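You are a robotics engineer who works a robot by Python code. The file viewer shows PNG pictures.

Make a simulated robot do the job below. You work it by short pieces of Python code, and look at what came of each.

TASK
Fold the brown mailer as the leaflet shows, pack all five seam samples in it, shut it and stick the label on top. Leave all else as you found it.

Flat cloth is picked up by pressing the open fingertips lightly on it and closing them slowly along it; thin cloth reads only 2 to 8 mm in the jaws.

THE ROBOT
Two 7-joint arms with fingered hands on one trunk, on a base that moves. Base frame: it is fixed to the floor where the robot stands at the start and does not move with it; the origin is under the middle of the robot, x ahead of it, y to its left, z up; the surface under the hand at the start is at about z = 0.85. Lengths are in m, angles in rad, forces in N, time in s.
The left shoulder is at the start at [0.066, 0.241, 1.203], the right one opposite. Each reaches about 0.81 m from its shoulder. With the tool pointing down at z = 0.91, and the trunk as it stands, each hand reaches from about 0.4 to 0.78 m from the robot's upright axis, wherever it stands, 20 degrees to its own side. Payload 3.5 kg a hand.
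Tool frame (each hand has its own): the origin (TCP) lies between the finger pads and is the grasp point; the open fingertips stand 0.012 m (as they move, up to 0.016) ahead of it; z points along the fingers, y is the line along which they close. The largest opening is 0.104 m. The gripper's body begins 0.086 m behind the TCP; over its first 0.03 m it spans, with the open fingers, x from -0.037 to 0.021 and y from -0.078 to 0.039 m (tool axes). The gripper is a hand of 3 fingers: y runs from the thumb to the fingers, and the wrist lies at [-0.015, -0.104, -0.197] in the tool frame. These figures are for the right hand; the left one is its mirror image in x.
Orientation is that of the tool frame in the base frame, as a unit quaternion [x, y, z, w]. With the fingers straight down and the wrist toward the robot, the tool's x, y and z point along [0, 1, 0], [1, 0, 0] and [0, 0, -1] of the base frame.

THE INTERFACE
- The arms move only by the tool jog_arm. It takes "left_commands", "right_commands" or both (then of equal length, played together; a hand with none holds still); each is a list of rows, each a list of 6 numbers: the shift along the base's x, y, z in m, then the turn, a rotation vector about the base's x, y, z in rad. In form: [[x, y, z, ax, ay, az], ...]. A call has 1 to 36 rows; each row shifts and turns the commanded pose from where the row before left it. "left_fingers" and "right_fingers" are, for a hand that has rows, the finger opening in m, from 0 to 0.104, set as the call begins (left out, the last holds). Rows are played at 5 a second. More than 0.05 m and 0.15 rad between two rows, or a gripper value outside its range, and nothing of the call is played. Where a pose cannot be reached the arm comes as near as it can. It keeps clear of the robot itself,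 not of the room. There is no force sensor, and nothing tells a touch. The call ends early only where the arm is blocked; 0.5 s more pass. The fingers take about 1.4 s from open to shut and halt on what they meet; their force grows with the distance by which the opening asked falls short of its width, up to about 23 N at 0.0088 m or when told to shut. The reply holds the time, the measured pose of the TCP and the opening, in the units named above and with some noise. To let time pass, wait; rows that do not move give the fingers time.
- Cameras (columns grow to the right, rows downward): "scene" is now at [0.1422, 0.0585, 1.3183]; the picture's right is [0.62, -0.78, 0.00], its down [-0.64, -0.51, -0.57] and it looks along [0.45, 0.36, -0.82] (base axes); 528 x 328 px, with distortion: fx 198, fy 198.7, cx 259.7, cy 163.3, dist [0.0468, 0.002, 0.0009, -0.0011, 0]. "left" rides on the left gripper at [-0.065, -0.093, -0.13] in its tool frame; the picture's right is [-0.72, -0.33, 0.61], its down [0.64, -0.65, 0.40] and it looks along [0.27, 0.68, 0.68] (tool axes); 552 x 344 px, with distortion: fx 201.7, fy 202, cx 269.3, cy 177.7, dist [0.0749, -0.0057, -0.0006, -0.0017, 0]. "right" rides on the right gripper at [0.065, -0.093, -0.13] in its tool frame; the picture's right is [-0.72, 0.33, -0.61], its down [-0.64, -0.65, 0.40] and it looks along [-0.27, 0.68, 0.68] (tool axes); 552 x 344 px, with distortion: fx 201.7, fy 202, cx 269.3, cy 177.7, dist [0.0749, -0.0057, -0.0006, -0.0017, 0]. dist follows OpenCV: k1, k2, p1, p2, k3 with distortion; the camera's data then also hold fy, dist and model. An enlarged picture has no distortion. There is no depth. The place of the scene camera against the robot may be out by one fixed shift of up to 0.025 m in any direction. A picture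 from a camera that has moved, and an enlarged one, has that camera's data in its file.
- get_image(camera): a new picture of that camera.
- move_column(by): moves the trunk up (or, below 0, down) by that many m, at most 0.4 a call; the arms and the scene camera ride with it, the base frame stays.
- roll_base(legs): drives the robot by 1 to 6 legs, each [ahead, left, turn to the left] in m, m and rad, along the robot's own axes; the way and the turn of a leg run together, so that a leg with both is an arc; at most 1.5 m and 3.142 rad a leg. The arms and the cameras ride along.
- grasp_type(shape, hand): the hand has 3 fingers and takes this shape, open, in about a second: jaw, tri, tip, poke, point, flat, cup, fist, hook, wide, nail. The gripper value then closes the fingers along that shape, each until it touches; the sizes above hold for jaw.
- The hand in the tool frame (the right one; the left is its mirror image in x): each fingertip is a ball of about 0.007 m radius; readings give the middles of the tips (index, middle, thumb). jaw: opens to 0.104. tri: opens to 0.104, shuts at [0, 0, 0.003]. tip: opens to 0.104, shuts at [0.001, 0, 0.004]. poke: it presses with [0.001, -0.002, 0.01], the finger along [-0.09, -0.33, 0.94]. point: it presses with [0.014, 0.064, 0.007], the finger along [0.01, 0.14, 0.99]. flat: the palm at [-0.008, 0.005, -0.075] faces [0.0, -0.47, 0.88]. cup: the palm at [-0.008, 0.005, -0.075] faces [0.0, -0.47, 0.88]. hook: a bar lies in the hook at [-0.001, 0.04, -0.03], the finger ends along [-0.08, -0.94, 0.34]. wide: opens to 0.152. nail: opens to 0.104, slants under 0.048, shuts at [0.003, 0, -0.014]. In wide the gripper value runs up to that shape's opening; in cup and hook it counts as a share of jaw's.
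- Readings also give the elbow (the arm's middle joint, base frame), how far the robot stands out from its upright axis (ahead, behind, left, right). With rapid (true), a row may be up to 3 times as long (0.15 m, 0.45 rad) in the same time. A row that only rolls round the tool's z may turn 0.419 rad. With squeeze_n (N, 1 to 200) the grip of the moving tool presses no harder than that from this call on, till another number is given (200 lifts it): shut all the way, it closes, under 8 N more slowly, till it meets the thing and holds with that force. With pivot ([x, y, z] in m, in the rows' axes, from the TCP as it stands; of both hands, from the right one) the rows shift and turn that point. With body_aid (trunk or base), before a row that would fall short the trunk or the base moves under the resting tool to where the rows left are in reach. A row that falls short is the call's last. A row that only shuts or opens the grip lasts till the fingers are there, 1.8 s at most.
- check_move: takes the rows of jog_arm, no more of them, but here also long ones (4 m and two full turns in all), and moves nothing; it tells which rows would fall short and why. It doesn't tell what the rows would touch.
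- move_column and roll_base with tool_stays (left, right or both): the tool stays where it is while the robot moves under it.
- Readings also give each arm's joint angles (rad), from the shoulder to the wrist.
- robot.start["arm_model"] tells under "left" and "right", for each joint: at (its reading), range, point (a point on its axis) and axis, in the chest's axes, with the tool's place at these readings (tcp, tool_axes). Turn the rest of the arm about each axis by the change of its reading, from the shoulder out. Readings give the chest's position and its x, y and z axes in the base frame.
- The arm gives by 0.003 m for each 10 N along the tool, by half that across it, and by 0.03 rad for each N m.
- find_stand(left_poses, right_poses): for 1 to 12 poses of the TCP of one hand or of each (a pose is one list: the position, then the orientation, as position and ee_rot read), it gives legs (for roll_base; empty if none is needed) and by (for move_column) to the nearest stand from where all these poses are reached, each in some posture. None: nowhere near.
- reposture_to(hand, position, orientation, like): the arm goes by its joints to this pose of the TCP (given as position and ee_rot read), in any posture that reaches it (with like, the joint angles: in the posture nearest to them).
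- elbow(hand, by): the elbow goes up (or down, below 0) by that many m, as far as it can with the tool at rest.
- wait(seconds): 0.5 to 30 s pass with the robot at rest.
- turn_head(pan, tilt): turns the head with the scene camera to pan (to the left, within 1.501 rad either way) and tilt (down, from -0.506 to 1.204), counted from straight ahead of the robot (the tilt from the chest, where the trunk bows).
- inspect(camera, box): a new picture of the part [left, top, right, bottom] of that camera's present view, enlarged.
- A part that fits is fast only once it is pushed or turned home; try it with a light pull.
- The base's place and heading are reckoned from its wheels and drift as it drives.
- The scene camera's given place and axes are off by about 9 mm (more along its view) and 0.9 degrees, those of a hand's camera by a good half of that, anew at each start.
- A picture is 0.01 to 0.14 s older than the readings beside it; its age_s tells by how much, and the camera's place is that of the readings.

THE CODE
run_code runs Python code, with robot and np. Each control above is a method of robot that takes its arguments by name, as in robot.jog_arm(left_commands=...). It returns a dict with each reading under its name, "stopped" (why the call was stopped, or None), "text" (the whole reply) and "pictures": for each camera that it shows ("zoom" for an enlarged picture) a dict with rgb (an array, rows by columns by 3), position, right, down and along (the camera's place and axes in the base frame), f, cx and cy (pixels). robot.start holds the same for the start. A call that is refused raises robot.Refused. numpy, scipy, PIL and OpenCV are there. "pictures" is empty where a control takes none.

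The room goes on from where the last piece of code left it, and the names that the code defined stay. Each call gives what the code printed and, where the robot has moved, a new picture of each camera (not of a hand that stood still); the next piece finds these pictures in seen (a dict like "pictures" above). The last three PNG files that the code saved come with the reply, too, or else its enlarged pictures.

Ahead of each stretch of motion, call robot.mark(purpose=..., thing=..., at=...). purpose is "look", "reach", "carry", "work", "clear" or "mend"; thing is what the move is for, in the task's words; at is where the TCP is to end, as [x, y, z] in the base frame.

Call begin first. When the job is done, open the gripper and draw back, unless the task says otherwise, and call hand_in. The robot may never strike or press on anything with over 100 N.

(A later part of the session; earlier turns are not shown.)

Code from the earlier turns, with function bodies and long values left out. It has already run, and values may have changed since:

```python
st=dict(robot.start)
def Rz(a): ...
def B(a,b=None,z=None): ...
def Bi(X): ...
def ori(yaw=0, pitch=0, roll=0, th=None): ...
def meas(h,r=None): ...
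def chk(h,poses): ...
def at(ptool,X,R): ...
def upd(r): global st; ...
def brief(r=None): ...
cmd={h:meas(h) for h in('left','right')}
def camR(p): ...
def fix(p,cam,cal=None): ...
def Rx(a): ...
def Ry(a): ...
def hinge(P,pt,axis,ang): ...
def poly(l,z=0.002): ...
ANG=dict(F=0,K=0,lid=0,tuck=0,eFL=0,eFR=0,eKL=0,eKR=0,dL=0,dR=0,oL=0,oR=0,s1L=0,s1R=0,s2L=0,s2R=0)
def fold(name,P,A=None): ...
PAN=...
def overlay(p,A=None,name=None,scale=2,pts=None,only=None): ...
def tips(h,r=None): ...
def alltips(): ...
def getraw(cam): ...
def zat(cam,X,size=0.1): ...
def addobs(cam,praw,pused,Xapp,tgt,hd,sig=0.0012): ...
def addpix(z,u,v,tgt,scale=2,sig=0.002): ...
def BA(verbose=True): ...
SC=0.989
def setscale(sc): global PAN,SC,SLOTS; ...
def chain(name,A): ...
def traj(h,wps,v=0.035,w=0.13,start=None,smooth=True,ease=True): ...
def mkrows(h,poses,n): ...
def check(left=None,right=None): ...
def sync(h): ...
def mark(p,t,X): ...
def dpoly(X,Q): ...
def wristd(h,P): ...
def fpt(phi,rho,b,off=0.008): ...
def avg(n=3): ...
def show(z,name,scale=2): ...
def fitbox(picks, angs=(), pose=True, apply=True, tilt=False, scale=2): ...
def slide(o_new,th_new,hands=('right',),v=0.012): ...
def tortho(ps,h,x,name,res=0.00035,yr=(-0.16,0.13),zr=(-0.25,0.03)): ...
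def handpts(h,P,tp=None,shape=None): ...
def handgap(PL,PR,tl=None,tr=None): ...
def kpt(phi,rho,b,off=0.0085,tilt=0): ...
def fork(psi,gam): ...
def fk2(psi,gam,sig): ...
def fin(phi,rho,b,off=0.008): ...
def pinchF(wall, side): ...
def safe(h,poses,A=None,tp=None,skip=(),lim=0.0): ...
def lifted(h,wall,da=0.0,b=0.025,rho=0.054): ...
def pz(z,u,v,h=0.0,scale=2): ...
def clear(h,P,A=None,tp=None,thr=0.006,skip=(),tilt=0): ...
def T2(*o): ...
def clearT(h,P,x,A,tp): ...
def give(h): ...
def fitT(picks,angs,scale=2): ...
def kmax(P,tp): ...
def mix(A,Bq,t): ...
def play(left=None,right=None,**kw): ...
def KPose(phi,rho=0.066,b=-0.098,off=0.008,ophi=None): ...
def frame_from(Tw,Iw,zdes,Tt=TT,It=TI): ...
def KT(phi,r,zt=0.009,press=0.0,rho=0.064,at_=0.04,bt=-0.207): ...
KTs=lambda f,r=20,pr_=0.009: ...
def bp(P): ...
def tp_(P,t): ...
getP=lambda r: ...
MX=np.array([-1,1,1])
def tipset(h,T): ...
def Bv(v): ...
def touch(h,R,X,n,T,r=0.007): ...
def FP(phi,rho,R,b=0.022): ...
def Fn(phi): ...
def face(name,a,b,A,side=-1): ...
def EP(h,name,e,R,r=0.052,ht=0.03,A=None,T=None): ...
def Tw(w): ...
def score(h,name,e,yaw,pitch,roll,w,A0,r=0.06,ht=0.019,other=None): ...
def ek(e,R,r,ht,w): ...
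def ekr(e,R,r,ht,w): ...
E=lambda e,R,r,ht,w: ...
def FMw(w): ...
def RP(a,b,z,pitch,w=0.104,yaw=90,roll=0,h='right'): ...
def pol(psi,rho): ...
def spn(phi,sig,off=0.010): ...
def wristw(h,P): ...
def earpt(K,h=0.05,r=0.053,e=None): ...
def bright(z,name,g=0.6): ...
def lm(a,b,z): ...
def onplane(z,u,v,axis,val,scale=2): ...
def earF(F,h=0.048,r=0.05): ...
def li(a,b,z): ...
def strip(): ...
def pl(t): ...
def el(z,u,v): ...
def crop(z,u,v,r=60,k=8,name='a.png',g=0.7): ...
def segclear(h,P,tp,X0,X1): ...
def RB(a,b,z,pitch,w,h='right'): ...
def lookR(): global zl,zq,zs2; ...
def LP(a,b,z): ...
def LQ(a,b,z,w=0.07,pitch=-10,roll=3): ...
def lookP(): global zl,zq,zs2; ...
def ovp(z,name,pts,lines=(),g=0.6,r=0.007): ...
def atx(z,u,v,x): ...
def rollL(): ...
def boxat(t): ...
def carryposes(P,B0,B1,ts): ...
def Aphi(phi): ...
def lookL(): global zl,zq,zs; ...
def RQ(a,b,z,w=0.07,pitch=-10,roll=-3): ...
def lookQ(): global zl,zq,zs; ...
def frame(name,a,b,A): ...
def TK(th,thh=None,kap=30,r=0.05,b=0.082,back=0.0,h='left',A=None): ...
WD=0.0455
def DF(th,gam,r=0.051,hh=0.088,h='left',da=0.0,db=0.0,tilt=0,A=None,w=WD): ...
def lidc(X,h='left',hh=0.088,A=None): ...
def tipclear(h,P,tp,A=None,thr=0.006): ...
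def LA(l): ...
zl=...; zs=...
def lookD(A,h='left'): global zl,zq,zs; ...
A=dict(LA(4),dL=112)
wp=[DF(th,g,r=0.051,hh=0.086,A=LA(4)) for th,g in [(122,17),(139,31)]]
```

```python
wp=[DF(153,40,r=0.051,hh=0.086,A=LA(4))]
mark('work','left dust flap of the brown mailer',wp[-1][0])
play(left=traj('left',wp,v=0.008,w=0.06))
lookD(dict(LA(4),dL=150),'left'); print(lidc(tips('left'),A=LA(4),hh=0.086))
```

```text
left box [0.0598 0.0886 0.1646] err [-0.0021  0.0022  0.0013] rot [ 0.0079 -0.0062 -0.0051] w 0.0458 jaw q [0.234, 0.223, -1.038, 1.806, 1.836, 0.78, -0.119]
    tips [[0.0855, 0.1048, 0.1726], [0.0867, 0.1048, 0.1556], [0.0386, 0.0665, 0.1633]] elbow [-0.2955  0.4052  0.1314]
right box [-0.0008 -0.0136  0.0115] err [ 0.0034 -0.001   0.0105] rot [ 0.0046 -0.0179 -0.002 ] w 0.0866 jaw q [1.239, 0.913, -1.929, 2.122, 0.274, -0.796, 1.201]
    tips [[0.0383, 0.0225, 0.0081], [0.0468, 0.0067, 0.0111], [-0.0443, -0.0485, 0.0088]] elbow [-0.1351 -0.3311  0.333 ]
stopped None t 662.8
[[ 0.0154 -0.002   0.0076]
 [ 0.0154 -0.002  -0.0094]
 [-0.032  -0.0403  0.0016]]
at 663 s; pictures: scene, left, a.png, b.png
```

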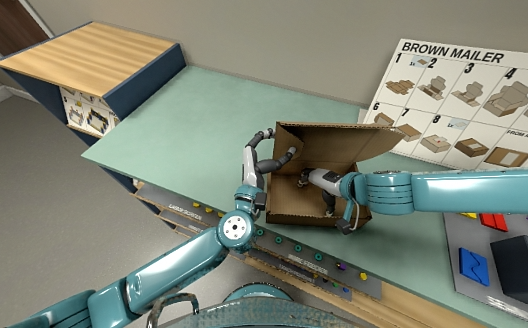

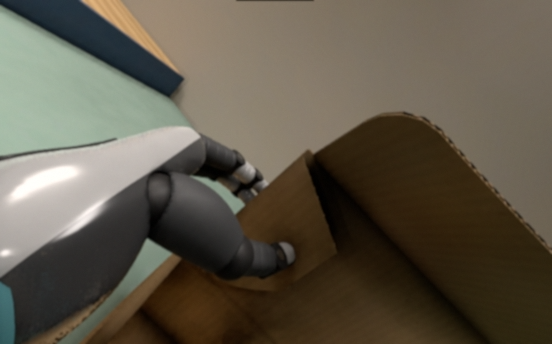

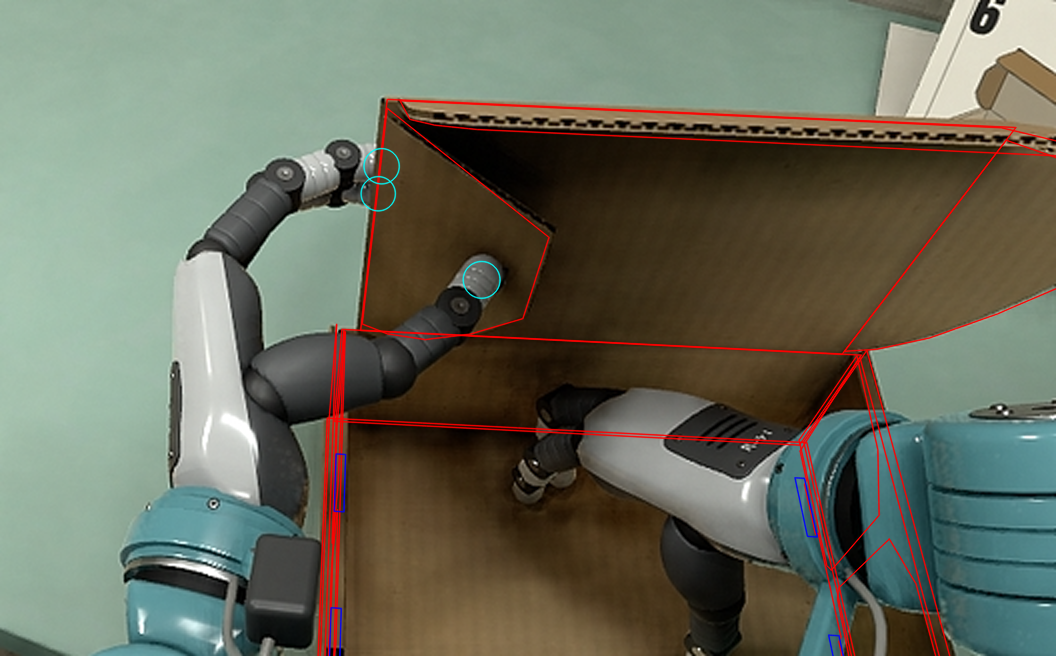

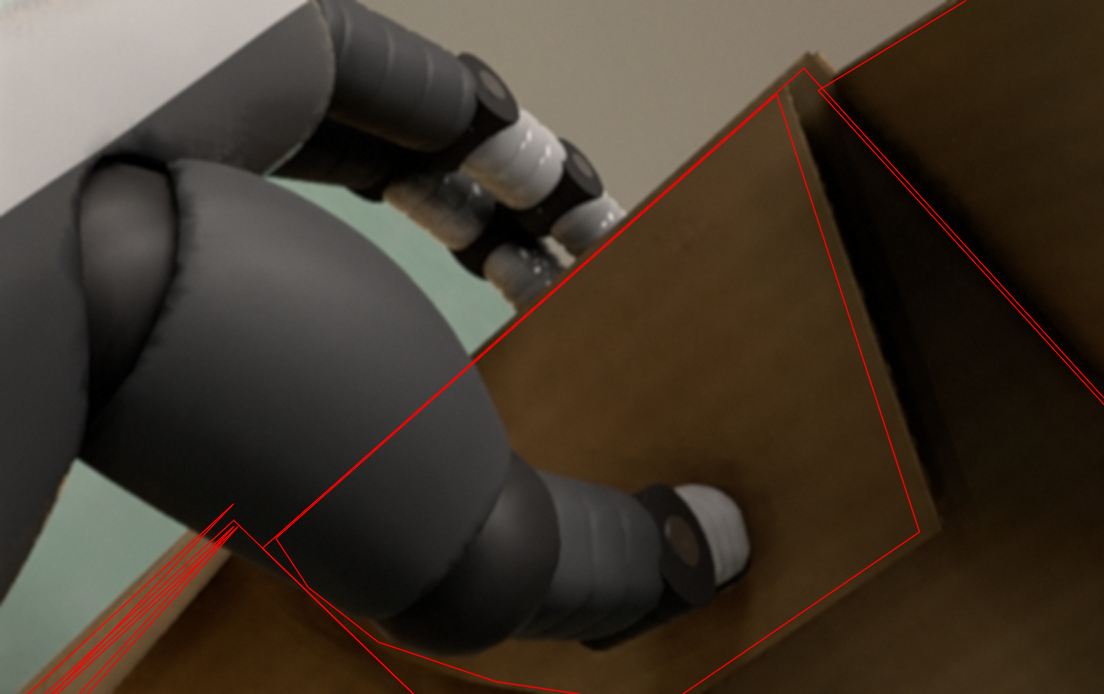

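```python
wp=[DF(161,43,r=0.051,hh=0.086,A=LA(4))]
tp=Tw(WD)*MX
print(lidc((wp[0][1]@tp.T).T+wp[0][0],A=LA(4),hh=0.086), clear('left',wp[0],dict(LA(4),dL=160),tp))
mark('work','left dust flap of the brown mailer',wp[-1][0])
play(left=traj('left',wp,v=0.006,w=0.06))
lookD(dict(LA(4),dL=158),'left'); print(lidc(tips('left'),A=LA(4),hh=0.086))
```

```text
[[ 0.0207 -0.0058  0.006 ]
 [ 0.0207 -0.0058 -0.011 ]
 [-0.0242 -0.0456  0.    ]] {}
left box [0.0656 0.0838 0.1662] err [-0.0013  0.0002  0.0025] rot [ 0.0005 -0.002  -0.0004] w 0.046 jaw q [0.227, 0.168, -1.033, 1.77, 1.812, 0.829, -0.126]
    tips [[0.0903, 0.1016, 0.1739], [0.0915, 0.1015, 0.1569], [0.0457, 0.0606, 0.1653]] elbow [-0.2977  0.39    0.1279]
right box [-0.0008 -0.0136  0.0115] err [ 0.0034 -0.001   0.0105] rot [ 0.0046 -0.0179 -0.002 ] w 0.0866 jaw q [1.239, 0.913, -1.929, 2.122, 0.274, -0.796, 1.201]
    tips [[0.0383, 0.0225, 0.0081], [0.0468, 0.0067, 0.0111], [-0.0443, -0.0485, 0.0088]] elbow [-0.1351 -0.3311  0.333 ]
stopped None t 663.6
[[ 0.0203 -0.0052  0.0086]
 [ 0.0203 -0.0053 -0.0084]
 [-0.0248 -0.0462  0.003 ]]
at 664 s; pictures: scene, left, a.png, b.png
```

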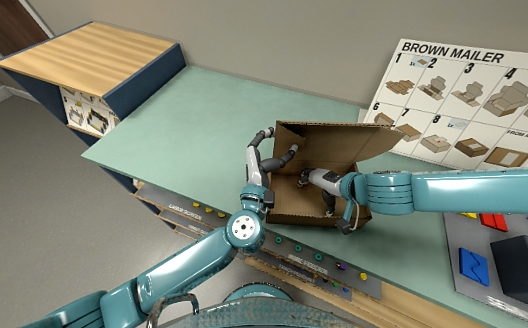

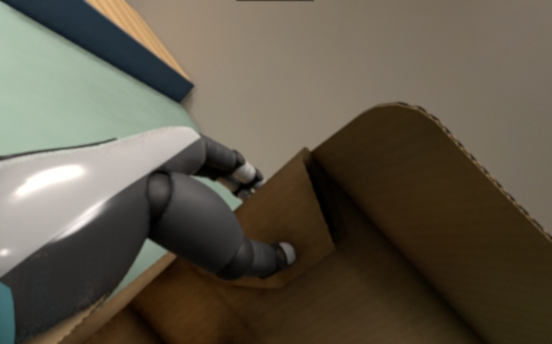

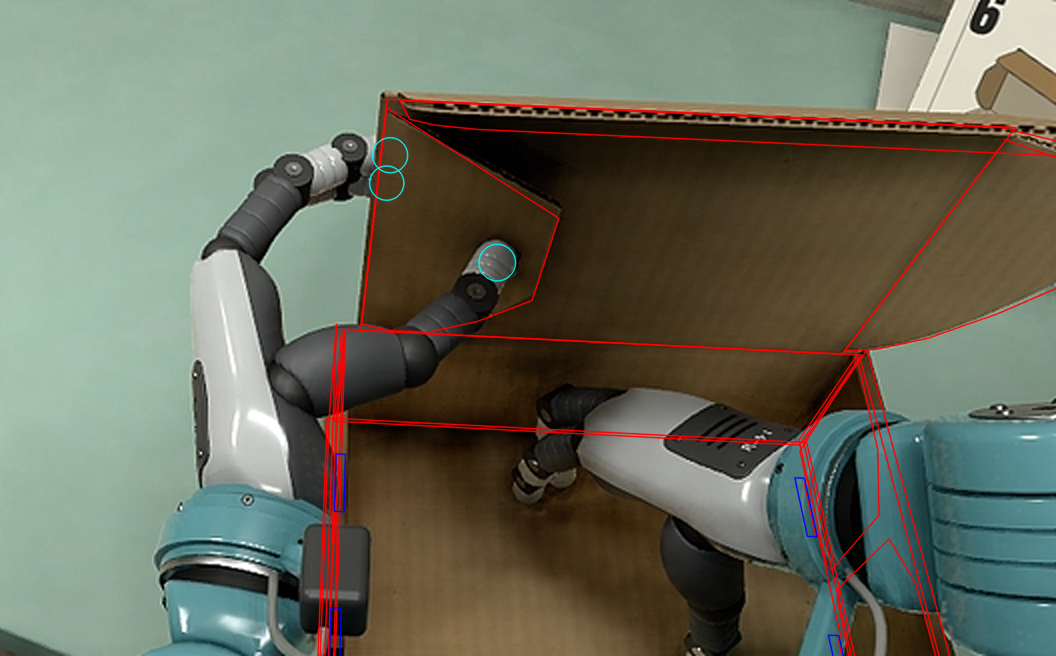

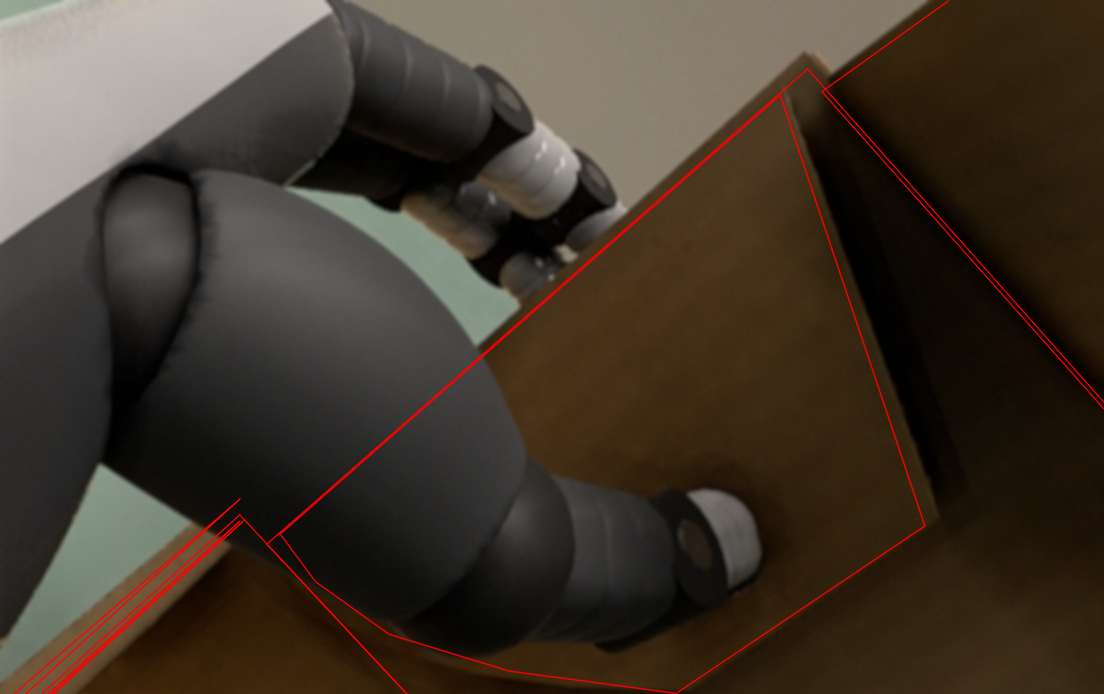

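```python
robot.wait(seconds=3)
wp=[DF(139,31,r=0.051,hh=0.086,A=LA(4)),DF(110,9,r=0.051,hh=0.086,A=LA(4)),DF(88,0,r=0.051,hh=0.086,A=LA(4),db=0.004,da=0.003),DF(88,0,r=0.051,hh=0.09,A=LA(4),db=0.03,da=0.003)]
print(chk('left',wp))
mark('clear','left dust flap of the brown mailer',wp[-1][0])
play(left=traj('left',wp,v=0.015,w=0.11))
lookD(dict(K=88,lid=2,dL=90),'left'); print(lidc(tips('left'),A=LA(4),hh=0.086))
```

```text
every row is in reach
left box [0.0528 0.1495 0.1686] err [-0.0002  0.0004  0.0019] rot [ 0.0018 -0.0012  0.0028] w 0.0459 jaw q [0.78, 0.763, -1.396, 1.773, 1.127, 0.346, 1.26]
    tips [[0.0828, 0.1453, 0.1766], [0.0839, 0.1454, 0.1597], [0.0226, 0.1455, 0.1664]] elbow [-0.2088  0.5588  0.2436]
right box [-0.0008 -0.0136  0.0115] err [ 0.0034 -0.001   0.0105] rot [ 0.0046 -0.0179 -0.002 ] w 0.0867 jaw q [1.239, 0.913, -1.929, 2.124, 0.276, -0.796, 1.201]
    tips [[0.0383, 0.0225, 0.0081], [0.0468, 0.0067, 0.0111], [-0.0443, -0.0485, 0.0088]] elbow [-0.1351 -0.3311  0.333 ]
stopped None t 669.2
[[ 0.013   0.0385  0.0118]
 [ 0.0129  0.0386 -0.0052]
 [-0.0478  0.0387  0.0058]]
at 669 s; pictures: scene, left, a.png, b.png
```

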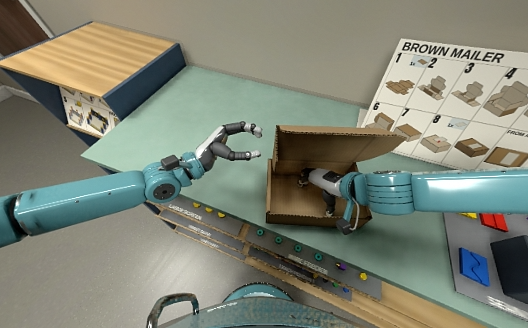

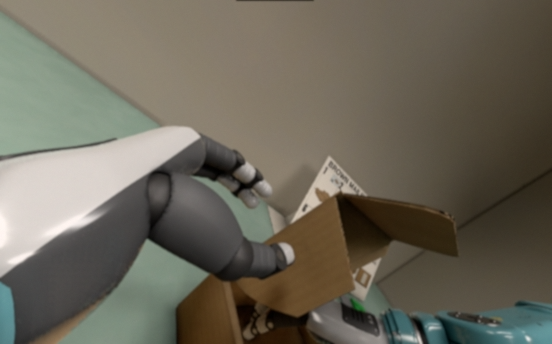

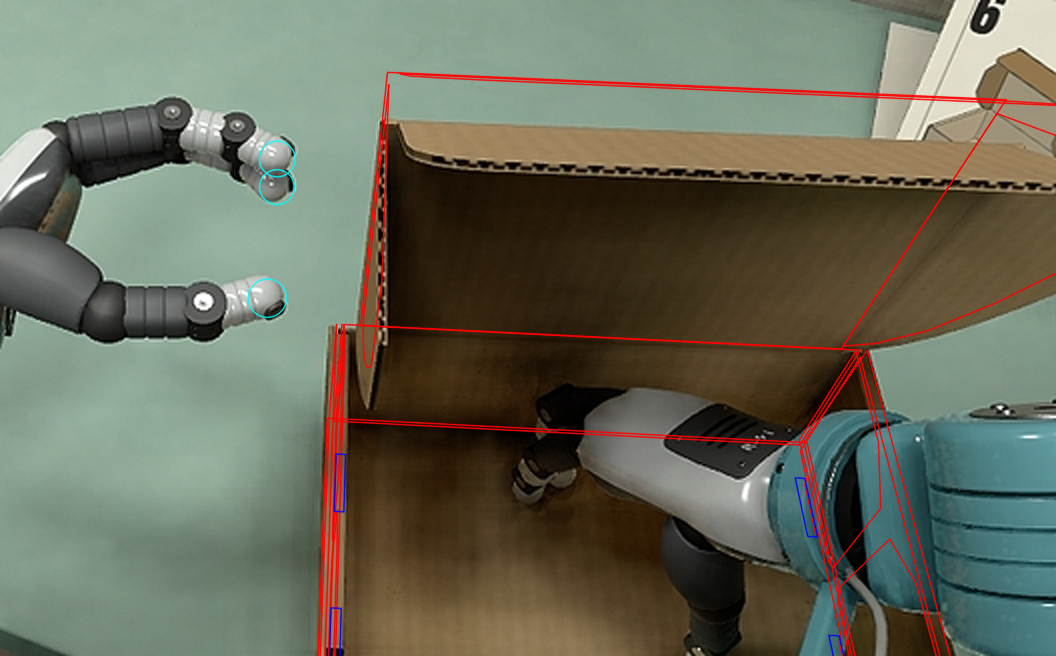

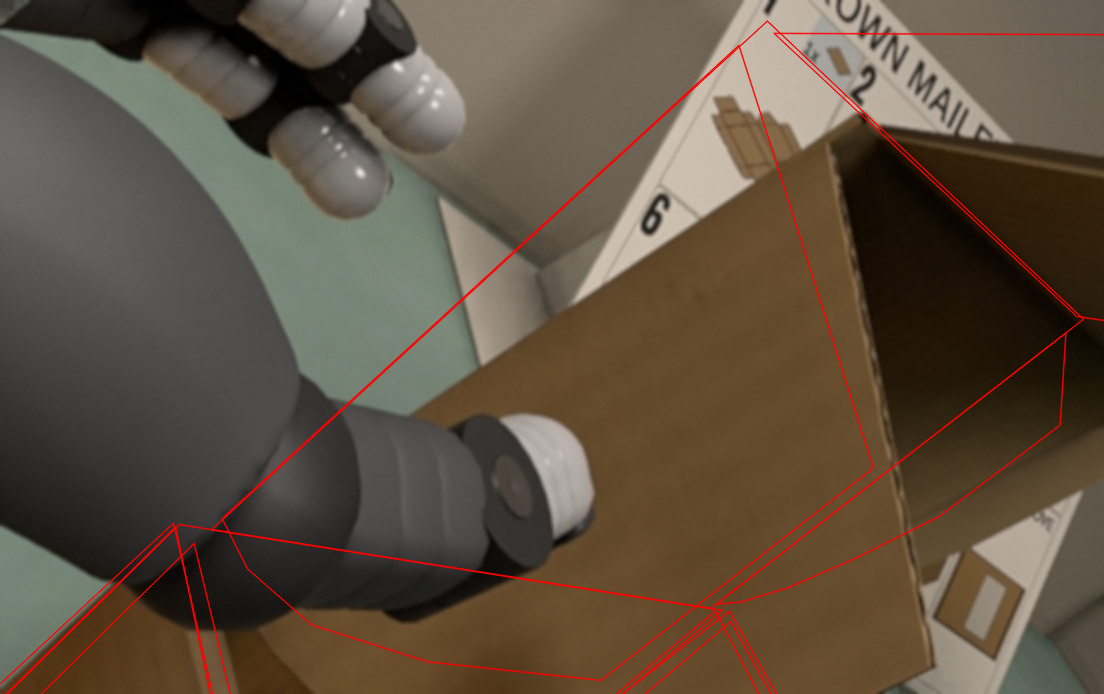

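```python
print(SC)
ANG.update(K=90,lid=8,dL=92)
k=1000/SC
pk=[(zs,386,122,'lid',0.3021*k,0.1068*k),(zs,384,344,'dL',0.271*k,0.1751*k),(zs,370,408,'dL',0.2186*k,0.1751*k),(zl,829,146,'dL',0.2957*k,0.1068*k),(zl,932,664,'dL',0.271*k,0.1751*k),(zl,866,122,'lid',0.3021*k,0.1068*k),(zs,866,350,'lid',0.1538*k,-0.1068*k)]
fitbox(pk,angs=('K','lid','dL'),pose=False)
zs2=zat('scene',B(0.02,-0.04,0.12),0.5); overlay(zs2,name='a.png')
zr=zat('right',B(0.06,-0.03,0.08),0.3); overlay(zr,name='b.png')
overlay(zl,name='c.png')
```

```text
0.989
move [91.8894  5.9865] turn None  {'K': 91.9, 'lid': 6.0, 'dL': 91.2} res mm [1.6 0.6 1.3 2.  2.1 2.3 9.9]
at 669 s; pictures: a.png, b.png, c.png
```

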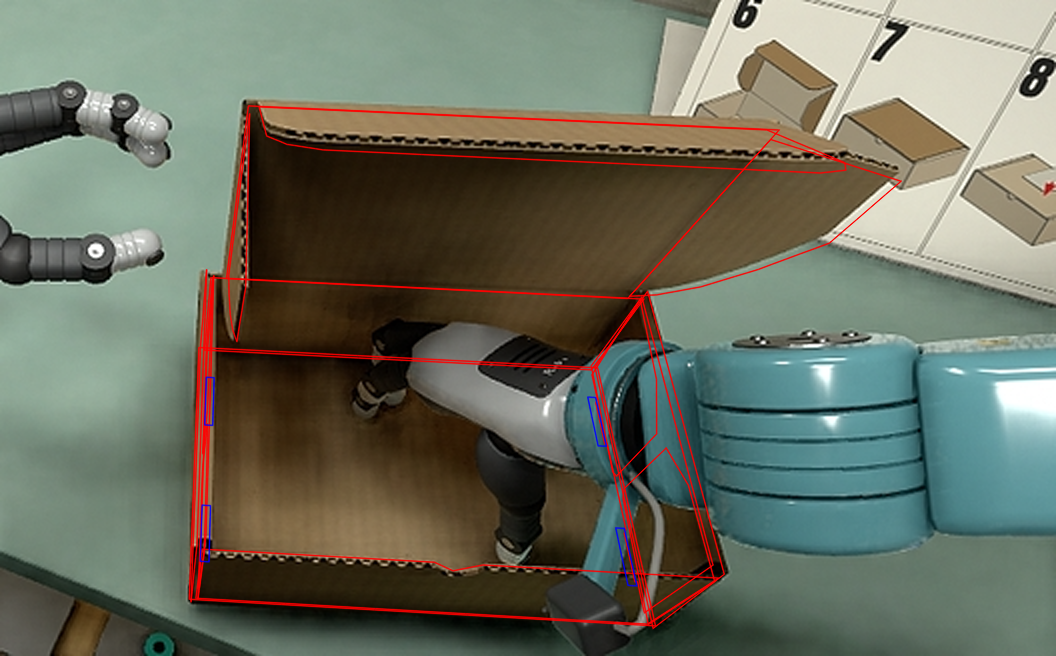

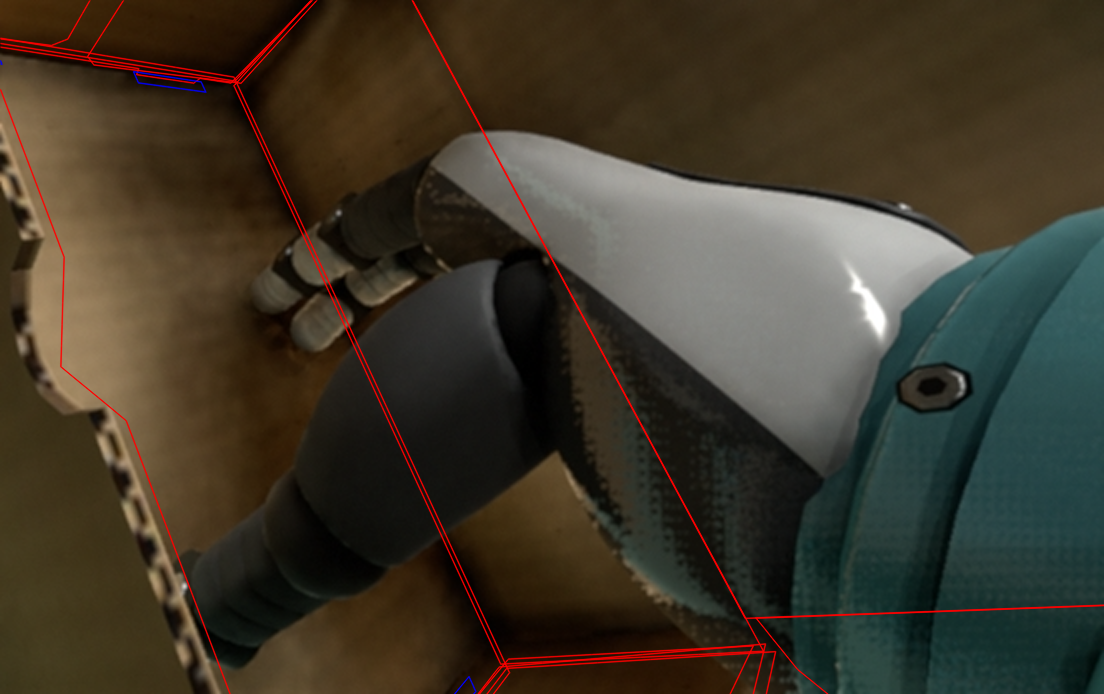

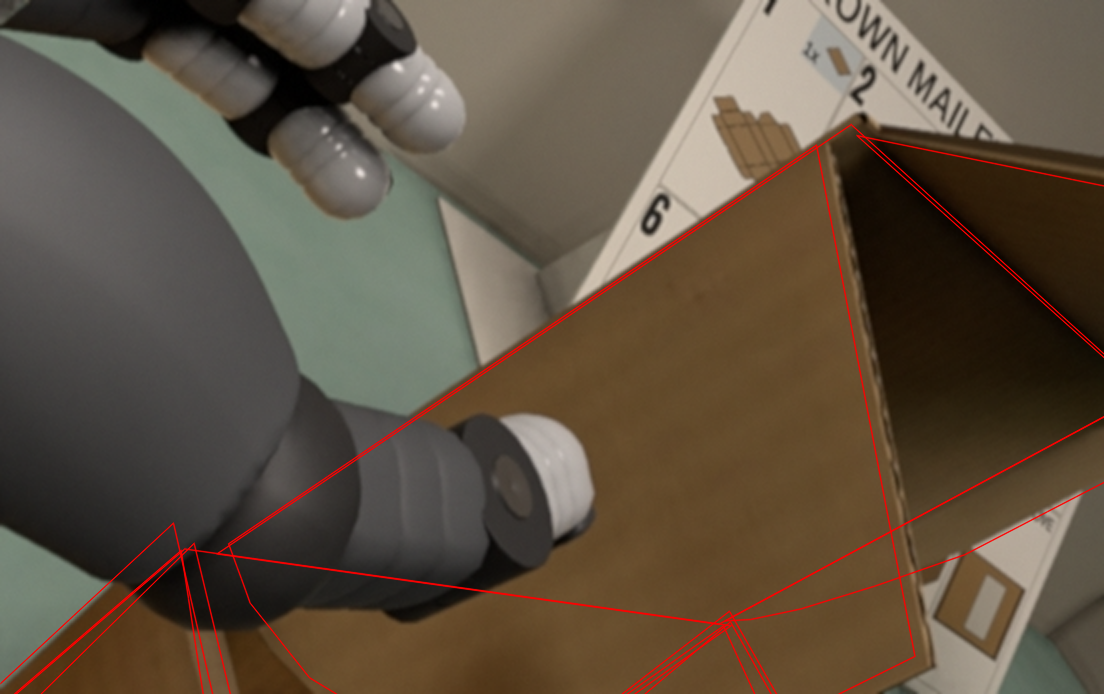

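```python
ANG.update(K=91,lid=6.5)
tl=Tw(0.09)*MX; tr=Tw(WD)
for a,b,yaw in [(0,0.014,-42),(-0.008,0.014,-42),(-0.008,0.0,-42),(-0.008,0.035,-42),(-0.01,0.0,-35),(-0.012,0.01,-48)]:
    P=(B(a,b,0.011),ori(yaw,0,0))
    print(a,b,yaw,round(wristd('left',P),3),[ (l,clear('left',P,dict(LA(l)),tl,thr=0.012,skip=('base',))) for l in (7,25)])
```

```text
0 0.014 -42 0.447 [(7, {'thumb/table': 0.012}), (25, {'wrist/dL': -0.003, 'wrist/tuck': -0.015, 'thumb/table': 0.012})]
-0.008 0.014 -42 0.442 [(7, {'thumb/table': 0.012}), (25, {'wrist/dL': -0.0, 'wrist/tuck': -0.011, 'thumb/table': 0.012})]
-0.008 0.0 -42 0.451 [(7, {'thumb/table': 0.012}), (25, {'wrist/tuck': -0.012, 'thumb/table': 0.012})]
-0.008 0.035 -42 0.43 [(7, {'wrist/dL': 0.011, 'thumb/table': 0.012}), (25, {'palm/dL': 0.004, 'wrist/dL': -0.018, 'wrist/tuck': -0.004, 'thumb/table': 0.012})]
-0.01 0.0 -35 0.449 [(7, {'thumb/table': 0.012}), (25, {'wrist/tuck': -0.004, 'thumb/table': 0.012})]
-0.012 0.01 -48 0.444 [(7, {'thumb/table': 0.012}), (25, {'wrist/dL': -0.001, 'wrist/tuck': -0.013, 'thumb/table': 0.012})]
at 669 s; pictures: none, as the robot has not moved
```

```python
res=[]
for a in (-0.012,-0.006,0,0.006):
  for b in (-0.01,0.005,0.02):
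    for yaw in (-50,-42,-35,-28,-20):
      for roll in (0,6,12):
        P=(B(a,b,0.011),ori(yaw,0,roll)); m={}
        for l in (7,26):
            for k,v in clear('left',P,dict(LA(l),F=88),tl,thr=0.03,skip=('base',)).items():
                if 'table' not in k: m[k]=min(m.get(k,9),v)
        res.append((min(m.values()) if m else 0.03,a,b,yaw,roll,{k:v for k,v in m.items() if v<0.016}))
res.sort(key=lambda r:-r[0])
for r in res[:14]: print(r)
print([ (l,X.round(3).tolist(),r) for l,X,r in handpts('left',(np.zeros(3),np.eye(3)),tl)])
```

```text
(0.013, -0.006, -0.01, -28, 12, {'thumb/F': 0.013, 'wrist/tuck': 0.014})
(0.013, -0.006, 0.005, -28, 12, {'thumb/F': 0.013, 'wrist/tuck': 0.014})
(0.013, -0.006, 0.02, -28, 12, {'thumb/F': 0.013, 'wrist/tuck': 0.014})
(0.011, -0.012, -0.01, -42, 12, {'thumb/F': 0.013, 'thenar/F': 0.012, 'wrist/tuck': 0.011})
(0.011, -0.012, 0.005, -42, 12, {'thumb/F': 0.013, 'thenar/F': 0.012, 'wrist/tuck': 0.011})
(0.011, -0.012, 0.02, -42, 12, {'thumb/F': 0.013, 'thenar/F': 0.012, 'wrist/tuck': 0.011})
(0.011, -0.006, -0.01, -20, 12, {'thumb/F': 0.011})
(0.011, -0.006, 0.005, -20, 12, {'thumb/F': 0.011})
(0.011, -0.006, 0.02, -20, 12, {'thumb/F': 0.011})
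(0.011, 0, -0.01, -20, 12, {'wrist/tuck': 0.011})
(0.011, 0, 0.005, -20, 12, {'wrist/tuck': 0.011})
(0.011, 0, 0.02, -20, 12, {'wrist/tuck': 0.011})
(0.01, -0.012, -0.01, -35, 12, {'thumb/F': 0.01, 'thenar/F': 0.011})
(0.01, -0.012, 0.005, -35, 12, {'thumb/F': 0.01, 'thenar/F': 0.011})
[('thumb', [-0.0, -0.052, -0.009], np.float64(0.008)), ('thumb', [-0.0, -0.051, -0.02], np.float64(0.009)), ('thumb', [-0.0, -0.051, -0.02], np.float64(0.009)), ('thumb', [-0.001, -0.048, -0.031], np.float64(0.009666666666666667)), ('thumb', [-0.001, -0.044, -0.041], np.float64(0.010333333333333333)), ('thumb', [-0.001, -0.041, -0.052], np.float64(0.011)), ('thenar', [-0.002, -0.036, -0.065], np.float64(0.016)), ('thenar', [-0.002, -0.033, -0.074], np.float64(0.017)), ('thenar', [-0.002, -0.03, -0.084], np.float64(0.018)), ('finger', [-0.007, 0.051, -0.011], np.float64(0.008)), ('finger', [-0.008, 0.05, -0.022], np.float64(0.0085)), ('finger', [-0.009, 0.049, -0.034], np.float64(0.009)), ('finger', [-0.009, 0.049, -0.034], np.float64(0.009)), ('finger', [-0.01, 0.041, -0.048], np.float64(0.009666666666666667)), ('finger', [-0.011, 0.034, -0.062], np.float64(0.010333333333333333)), ('finger', [-0.012, 0.026, -0.076], np.float64(0.011)), ('finger', [0.012, 0.051, -0.011], np.float64(0.008)), ('finger', [0.013, 0.05, -0.022], np.float64(0.0085)), ('finger', [0.014, 0.049, -0.034], np.float64(0.009)), ('finger', [0.014, 0.049, -0.034], np.float64(0.009)), ('finger', [0.015, 0.041, -0.048], np.float64(0.009666666666666667)), ('finger', [0.016, 0.034, -0.062], np.float64(0.010333333333333333)), ('finger', [0.017, 0.026, -0.076], np.float64(0.011)), ('palm', [0.014, 0.018, -0.08], np.float64(0.015)), ('palm', [0.015, 0.002, -0.09], np.float64(0.0165)), ('palm', [0.016, -0.014, -0.101], np.float64(0.018000000000000002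)), ('palm', [0.017, -0.029, -0.112], np.float64(0.0195)), ('palm', [0.018, -0.045, -0.122], np.float64(0.021)), ('palm', [-0.009, 0.018, -0.08], np.float64(0.015)), ('palm', [-0.008, 0.002, -0.09], np.float64(0.0165)), ('palm', [-0.007, -0.014, -0.101], np.float64(0.018000000000000002)), ('palm', [-0.006, -0.029, -0.112], np.float64(0.0195)), ('palm', [-0.005, -0.045, -0.122], np.float64(0.021)), ('wrist', [0.015, -0.068, -0.149], np.float64(0.036)), ('wrist', [0.015, -0.086, -0.173], np.float64(0.039)), ('wrist', [0.015, -0.104, -0.197], np.float64(0.042)), ('cam', [-0.068, -0.101, -0.138], 0.022), ('cam', [-0.02, -0.08, -0.145], np.float64(0.008)), ('cam', [-0.04, -0.089, -0.142], np.float64(0.008)), ('cam', [-0.06, -0.098, -0.138], np.float64(0.008))]
at 669 s; pictures: none, as the robot has not moved
```

```python
RL=ori(-36,0,7); PHL=(B(-0.008,0.010,0.001),RL)
A7=dict(LA(7),dL=91,dR=0)
cR=cmd['right']; cL=cmd['left']
D0=DF(0,-8,r=0.056,hh=0.084,h='right',A=LA(7),da=0.012,db=0.045)
D1=DF(0,-12,r=0.056,hh=0.084,h='right',A=LA(7),da=0.010,db=0.0)
Dm=DF(0,-4,r=0.056,hh=0.078,h='right',A=LA(7),da=-0.035,db=0.055)
print(Bi(D0[0]),Bi(Dm[0]),Bi(D1[0]))
wR=[(B(-0.006,-0.020,0.05),cR[1]),(B(-0.012,-0.045,0.108),mix(cR,Dm,0.12)[1]),(B(-0.005,-0.14,0.135),mix(cR,Dm,0.55)[1]),Dm,D0,D1]
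PR=traj('right',wR,v=[0.025,0.03,0.04,0.035,0.025,0.015],w=0.14)
wL=[(B(0.0,0.165,0.16),mix(cL,PHL,0.15)[1]),(B(-0.065,0.125,0.14),mix(cL,PHL,0.6)[1]),(B(-0.045,0.05,0.115),mix(cL,PHL,0.92)[1]),(B(-0.01,0.012,0.075),RL),(B(-0.008,0.010,0.022),RL),PHL]
PL=traj('left',wL,v=[0.03,0.035,0.035,0.03,0.022,0.007],w=0.14)
print(len(PL),len(PR))
n=max(len(PL),len(PR))
for i in range(n):
    l=PL[min(i,len(PL)-1)]; r=PR[min(i,len(PR)-1)]
    trr=Tw(0.09) if i<3 else Tw(WD)
    print(i,Bi(l[0]).round(3),round(wristd('left',l),2),{**clear('left',l,A7,tl,0.01,skip=('base',)),**tipclear('left',l,tl,A7,0.01)},'|',Bi(r[0]).round(3),round(wristd('right',r),2),{**clear('right',r,A7,trr,0.01,skip=('base',)),**tipclear('right',r,trr,A7,0.01)},handgap(l,r,tl,trr)[0])
print(check(left=PL,right=PR))
```

```text
[ 0.1163 -0.2061  0.1677] [ 0.0705 -0.2182  0.156 ] [ 0.1142 -0.159   0.1674]
21 21
0 [0.037 0.154 0.165] 0.4 {} | [-0.004 -0.013  0.012] 0.33 {'tip0/base': -0.002, 'tip1/base': -0.002, 'tip2/base': -0.0} 0.151
1 [0.009 0.162 0.162] 0.37 {} | [-0.005 -0.017  0.036] 0.32 {} 0.159
2 [-0.007  0.166  0.158] 0.35 {} | [-0.007 -0.023  0.063] 0.3 {} 0.158
3 [-0.022  0.165  0.155] 0.33 {} | [-0.01  -0.035  0.094] 0.29 {} 0.161
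4 [-0.035  0.16   0.152] 0.31 {} | [-0.013 -0.049  0.11 ] 0.29 {} 0.165
5 [-0.047  0.151  0.149] 0.29 {} | [-0.014 -0.065  0.118] 0.3 {} 0.174
6 [-0.057  0.141  0.145] 0.28 {'tip0/dL': 0.008} | [-0.014 -0.085  0.123] 0.32 {} 0.183
7 [-0.063  0.129  0.142] 0.27 {'finger/dL': 0.009, 'tip0/dL': 0.01, 'tip1/dL': 0.009} | [-0.013 -0.106  0.128] 0.34 {} 0.192
8 [-0.066  0.117  0.137] 0.27 {'finger/dL': 0.006, 'tip1/dL': 0.008} | [-0.009 -0.126  0.131] 0.37 {} 0.198
9 [-0.064  0.099  0.133] 0.28 {'finger/dL': 0.002} | [-0.004 -0.142  0.136] 0.39 {} 0.198
10 [-0.058  0.079  0.127] 0.3 {'finger/dL': 0.01} | [ 0.004 -0.159  0.14 ] 0.42 {'finger/dR': 0.003} 0.196
11 [-0.05  0.06  0.12] 0.33 {} | [ 0.016 -0.176  0.143] 0.45 {'finger/dR': 0.003} 0.197
12 [-0.039  0.042  0.11 ] 0.36 {} | [ 0.031 -0.193  0.147] 0.48 {'tip0/dR': 0.002, 'tip1/dR': 0.005} 0.197
13 [-0.02   0.021  0.092] 0.4 {} | [ 0.048 -0.207  0.151] 0.5 {} 0.187
14 [-0.01   0.012  0.072] 0.42 {} | [ 0.066 -0.217  0.155] 0.52 {} 0.188
15 [-0.009  0.011  0.048] 0.43 {} | [ 0.09  -0.218  0.161] 0.54 {} 0.198
16 [-0.008  0.01   0.027] 0.44 {} | [ 0.114 -0.209  0.167] 0.55 {} 0.204
17 [-0.008  0.01   0.016] 0.45 {'tip0/base': 0.001, 'tip1/base': 0.003, 'tip2/base': 0.003} | [ 0.119 -0.197  0.168] 0.55 {} 0.199
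18 [-0.008  0.01   0.007] 0.45 {'thumb/table': 0.008, 'finger/table': 0.009, 'tip0/base': -0.008, 'tip1/base': -0.006, 'tip2/base': -0.006} | [ 0.121 -0.183  0.168] 0.55 {} 0.192
19 [-0.008  0.01   0.002] 0.45 {'thumb/table': 0.002, 'finger/table': 0.004, 'tip0/base': -0.003, 'tip1/base': -0.005, 'tip2/base': -0.005} | [ 0.118 -0.168  0.167] 0.55 {} 0.182
20 [-0.008  0.01   0.001] 0.45 {'thumb/table': 0.002, 'finger/table': 0.003, 'tip0/base': -0.002, 'tip1/base': -0.004, 'tip2/base': -0.005} | [ 0.114 -0.159  0.167] 0.54 {'thumb/dR': 0.006} 0.174
left: every row is in reach
right: every row is in reach
True
at 669 s; pictures: scene
```

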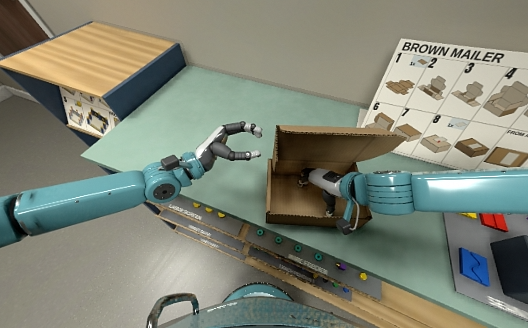

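```python
Dm=DF(0,-4,r=0.056,hh=0.076,h='right',A=LA(7),da=-0.05,db=0.064)
D0=DF(0,-8,r=0.056,hh=0.084,h='right',A=LA(7),da=0.012,db=0.048)
wR=[(B(-0.006,-0.020,0.05),cR[1]),(B(-0.014,-0.045,0.108),mix(cR,Dm,0.12)[1]),(B(-0.02,-0.145,0.132),mix(cR,Dm,0.55)[1]),Dm,D0,D1]
PR=traj('right',wR,v=[0.025,0.03,0.04,0.035,0.025,0.015],w=0.14)
wL=[(B(-0.005,0.168,0.155),mix(cL,PHL,0.15)[1]),(B(-0.076,0.13,0.13),mix(cL,PHL,0.6)[1]),(B(-0.062,0.055,0.116),mix(cL,PHL,0.9)[1]),(B(-0.012,0.012,0.085),RL),(B(-0.008,0.010,0.022),RL),PHL]
PL=traj('left',wL,v=[0.03,0.035,0.035,0.03,0.022,0.007],w=0.14)
def audit(PL,PR,A,tlf,trf,thr=0.01):
    n=max(len(PL),len(PR))
    for i in range(n):
        l=PL[min(i,len(PL)-1)]; r=PR[min(i,len(PR)-1)]; a=tlf(i) if callable(tlf) else tlf; b=trf(i) if callable(trf) else trf
        Ai=A(i) if callable(A) else A
        fl={k:v for k,v in {**clear('left',l,Ai,a,thr,skip=('base',)),**tipclear('left',l,a,Ai,thr)}.items() if 'base' not in k}
        fr={k:v for k,v in {**clear('right',r,Ai,b,thr,skip=('base',)),**tipclear('right',r,b,Ai,thr)}.items() if 'base' not in k}
        print(i,Bi(l[0]).round(3),round(wristd('left',l),2),fl,'|',Bi(r[0]).round(3),round(wristd('right',r),2),fr,handgap(l,r,a,b)[0])
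audit(PL,PR,A7,tl,lambda i:Tw(0.09) if i<3 else Tw(WD))
print(check(left=PL,right=PR))
```

```text
0 [0.037 0.155 0.164] 0.4 {} | [-0.004 -0.013  0.012] 0.33 {} 0.151
1 [0.007 0.164 0.158] 0.37 {} | [-0.005 -0.017  0.036] 0.32 {} 0.159
2 [-0.011  0.169  0.153] 0.35 {} | [-0.007 -0.023  0.062] 0.3 {} 0.159
3 [-0.027  0.169  0.148] 0.33 {} | [-0.011 -0.034  0.093] 0.29 {} 0.163
4 [-0.043  0.164  0.144] 0.31 {} | [-0.015 -0.048  0.11 ] 0.28 {} 0.168
5 [-0.056  0.156  0.139] 0.29 {} | [-0.018 -0.066  0.117] 0.29 {} 0.179
6 [-0.067  0.146  0.135] 0.28 {} | [-0.021 -0.086  0.122] 0.31 {} 0.188
7 [-0.075  0.134  0.131] 0.27 {} | [-0.022 -0.108  0.125] 0.33 {} 0.198
8 [-0.077  0.119  0.128] 0.27 {} | [-0.022 -0.129  0.129] 0.36 {} 0.204
9 [-0.076  0.099  0.125] 0.28 {} | [-0.02  -0.146  0.132] 0.38 {} 0.201
10 [-0.071  0.077  0.121] 0.3 {} | [-0.013 -0.163  0.136] 0.41 {} 0.196
11 [-0.063  0.057  0.117] 0.33 {} | [-0.002 -0.181  0.14 ] 0.44 {} 0.197
12 [-0.044  0.036  0.108] 0.36 {} | [ 0.014 -0.199  0.143] 0.47 {} 0.195
13 [-0.019  0.017  0.094] 0.4 {} | [ 0.032 -0.215  0.147] 0.5 {} 0.19
14 [-0.011  0.011  0.077] 0.42 {} | [ 0.05  -0.225  0.151] 0.52 {} 0.194
15 [-0.009  0.011  0.052] 0.43 {} | [ 0.072 -0.228  0.156] 0.53 {} 0.202
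16 [-0.008  0.01   0.029] 0.44 {} | [ 0.1   -0.221  0.164] 0.55 {} 0.208
17 [-0.008  0.01   0.016] 0.45 {} | [ 0.116 -0.209  0.168] 0.56 {} 0.208
18 [-0.008  0.01   0.007] 0.45 {'thumb/table': 0.008, 'finger/table': 0.01} | [ 0.12  -0.196  0.168] 0.55 {} 0.203
19 [-0.008  0.01   0.002] 0.45 {'thumb/table': 0.002, 'finger/table': 0.004} | [ 0.121 -0.183  0.168] 0.55 {} 0.194
20 [-0.008  0.01   0.001] 0.45 {'thumb/table': 0.002, 'finger/table': 0.003} | [ 0.118 -0.167  0.167] 0.55 {} 0.182
21 [-0.008  0.01   0.001] 0.45 {'thumb/table': 0.002, 'finger/table': 0.003} | [ 0.114 -0.159  0.167] 0.54 {'thumb/dR': 0.006} 0.174
left: left hand would fall short: row 11 (row 11: the arm would meet the robot's body; short by 0.023 m and 0.14 rad; another posture of the arm reaches the last pose; with body_aid the robot looks for a place from which the rows are in reach)
right: every row is in reach
False
at 669 s; pictures: scene
```

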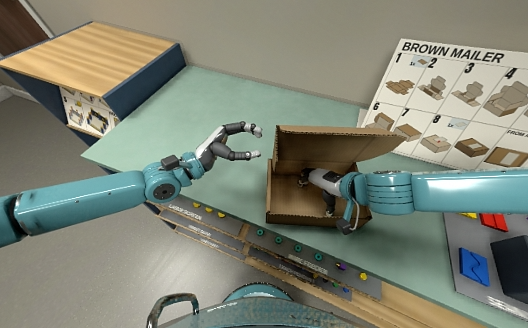

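```python
wL=[(B(-0.005,0.168,0.155),mix(cL,(cL[0],ori(-65,10,0)),0.3)[1]),(B(-0.052,0.135,0.135),mix(cL,(cL[0],ori(-65,10,0)),0.8)[1]),(B(-0.045,0.06,0.118),ori(-60,4,2)),(B(-0.014,0.014,0.088),ori(-42,0,6)),(B(-0.008,0.010,0.022),RL),PHL]
PL=traj('left',wL,v=[0.03,0.035,0.035,0.03,0.022,0.007],w=0.14)
audit(PL,PR,A7,tl,lambda i:Tw(0.09) if i<3 else Tw(WD))
print(check(left=PL,right=PR))
```

```text
0 [0.044 0.152 0.165] 0.41 {} | [-0.004 -0.013  0.012] 0.33 {} 0.149
1 [0.026 0.158 0.162] 0.4 {} | [-0.005 -0.017  0.036] 0.32 {} 0.154
2 [0.011 0.163 0.159] 0.38 {} | [-0.007 -0.023  0.062] 0.3 {} 0.156
3 [-0.002  0.167  0.156] 0.37 {} | [-0.011 -0.034  0.093] 0.29 {} 0.162
4 [-0.01   0.169  0.153] 0.37 {} | [-0.015 -0.048  0.11 ] 0.28 {} 0.171
5 [-0.019  0.168  0.15 ] 0.36 {} | [-0.018 -0.066  0.117] 0.29 {} 0.186
6 [-0.028  0.165  0.148] 0.34 {} | [-0.021 -0.086  0.122] 0.31 {} 0.202
7 [-0.036  0.16   0.145] 0.33 {} | [-0.022 -0.108  0.125] 0.33 {} 0.215
8 [-0.043  0.153  0.142] 0.32 {'tip0/dL': 0.006, 'tip1/dL': 0.01} | [-0.022 -0.129  0.129] 0.36 {} 0.227
9 [-0.049  0.143  0.138] 0.31 {'finger/dL': 0.006, 'tip1/dL': 0.001} | [-0.02  -0.146  0.132] 0.38 {} 0.234
10 [-0.053  0.133  0.134] 0.31 {'finger/dL': 0.001, 'tip1/dL': 0.008} | [-0.013 -0.163  0.136] 0.41 {} 0.241
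11 [-0.053  0.11   0.13 ] 0.31 {'finger/dL': 0.004} | [-0.002 -0.181  0.14 ] 0.44 {} 0.24
12 [-0.05   0.081  0.124] 0.33 {} | [ 0.014 -0.199  0.143] 0.47 {} 0.233
13 [-0.044  0.056  0.117] 0.35 {} | [ 0.032 -0.215  0.147] 0.5 {} 0.222
14 [-0.029  0.033  0.106] 0.37 {} | [ 0.05  -0.225  0.151] 0.52 {} 0.209
15 [-0.016  0.016  0.092] 0.4 {} | [ 0.072 -0.228  0.156] 0.53 {} 0.198
16 [-0.012  0.012  0.074] 0.42 {} | [ 0.1   -0.221  0.164] 0.55 {} 0.199
17 [-0.009  0.011  0.049] 0.43 {} | [ 0.116 -0.209  0.168] 0.56 {} 0.2
18 [-0.008  0.01   0.027] 0.44 {} | [ 0.12  -0.196  0.168] 0.55 {} 0.196
19 [-0.008  0.01   0.016] 0.45 {} | [ 0.121 -0.183  0.168] 0.55 {} 0.189
20 [-0.008  0.01   0.007] 0.45 {'thumb/table': 0.008, 'finger/table': 0.009} | [ 0.118 -0.167  0.167] 0.55 {} 0.179
21 [-0.008  0.01   0.002] 0.45 {'thumb/table': 0.002, 'finger/table': 0.004} | [ 0.114 -0.159  0.167] 0.54 {'thumb/dR': 0.006} 0.174
22 [-0.008  0.01   0.001] 0.45 {'thumb/table': 0.002, 'finger/table': 0.003} | [ 0.114 -0.159  0.167] 0.54 {'thumb/dR': 0.006} 0.174
left: every row is in reach
right: every row is in reach
True
at 669 s; pictures: scene
```

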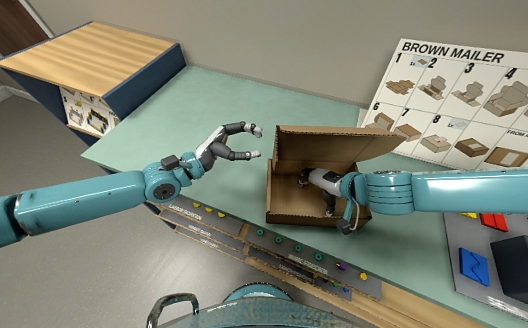

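```python
wL=[(B(-0.012,0.172,0.155),mix(cL,(cL[0],ori(-68,10,0)),0.3)[1]),(B(-0.064,0.142,0.135),mix(cL,(cL[0],ori(-68,10,0)),0.85)[1]),(B(-0.052,0.06,0.118),ori(-62,4,2)),(B(-0.014,0.014,0.088),ori(-42,0,6)),(B(-0.008,0.010,0.022),RL),PHL]
PL=traj('left',wL,v=[0.03,0.035,0.035,0.03,0.022,0.007],w=0.14)
mn=min([min([9]+[v for k,v in {**clear('left',l,A7,tl,0.02,skip=('base',)),**tipclear('left',l,tl,A7,0.02)}.items() if 'base' not in k and 'table' not in k]) for l in PL]); print(mn)
ok=check(left=PL,right=PR)
if ok and mn>=0.008:
    mark('reach','right dust flap of the brown mailer',D1[0])
    play(left=PL,right=PR,lf=0.09,rf=WD)
    lookD(A7,'right'); print(lidc(tips('right'),'right',A=LA(7),hh=0.084), give('left'))
```

```text
0.015
left: every row is in reach
right: every row is in reach
left box [-0.0069  0.0086  0.0113] err [ 0.0011 -0.0014  0.0103] rot [-0.0114 -0.0103 -0.0066] w 0.0913 jaw q [1.108, -0.023, -1.766, 1.583, 0.363, -1.208, 1.154]
    tips [[0.0329, -0.0269, 0.0084], [0.0418, -0.0128, 0.0097], [-0.0489, 0.0416, 0.0074]] elbow [-0.0987  0.3416  0.2629]
right box [ 0.115  -0.1603  0.1677] err [ 0.0008 -0.0014  0.0003] rot [-0.0048  0.0001  0.002 ] w 0.0459 jaw q [0.471, 0.595, 0.017, 0.958, 2.176, -1.44, -0.239]
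    tips [[0.141, -0.1499, 0.1775], [0.1441, -0.1497, 0.1598], [0.084, -0.1642, 0.1641]] elbow [-0.2014 -0.2813  0.2032]
stopped None t 676.9
[[ 0.076   0.0431  0.0068]
 [ 0.0769  0.0429 -0.0111]
 [ 0.0178  0.0574  0.0004]] [ 0.0011 -0.0014  0.0103]
at 677 s; pictures: scene, right, left, a.png, b.png
```

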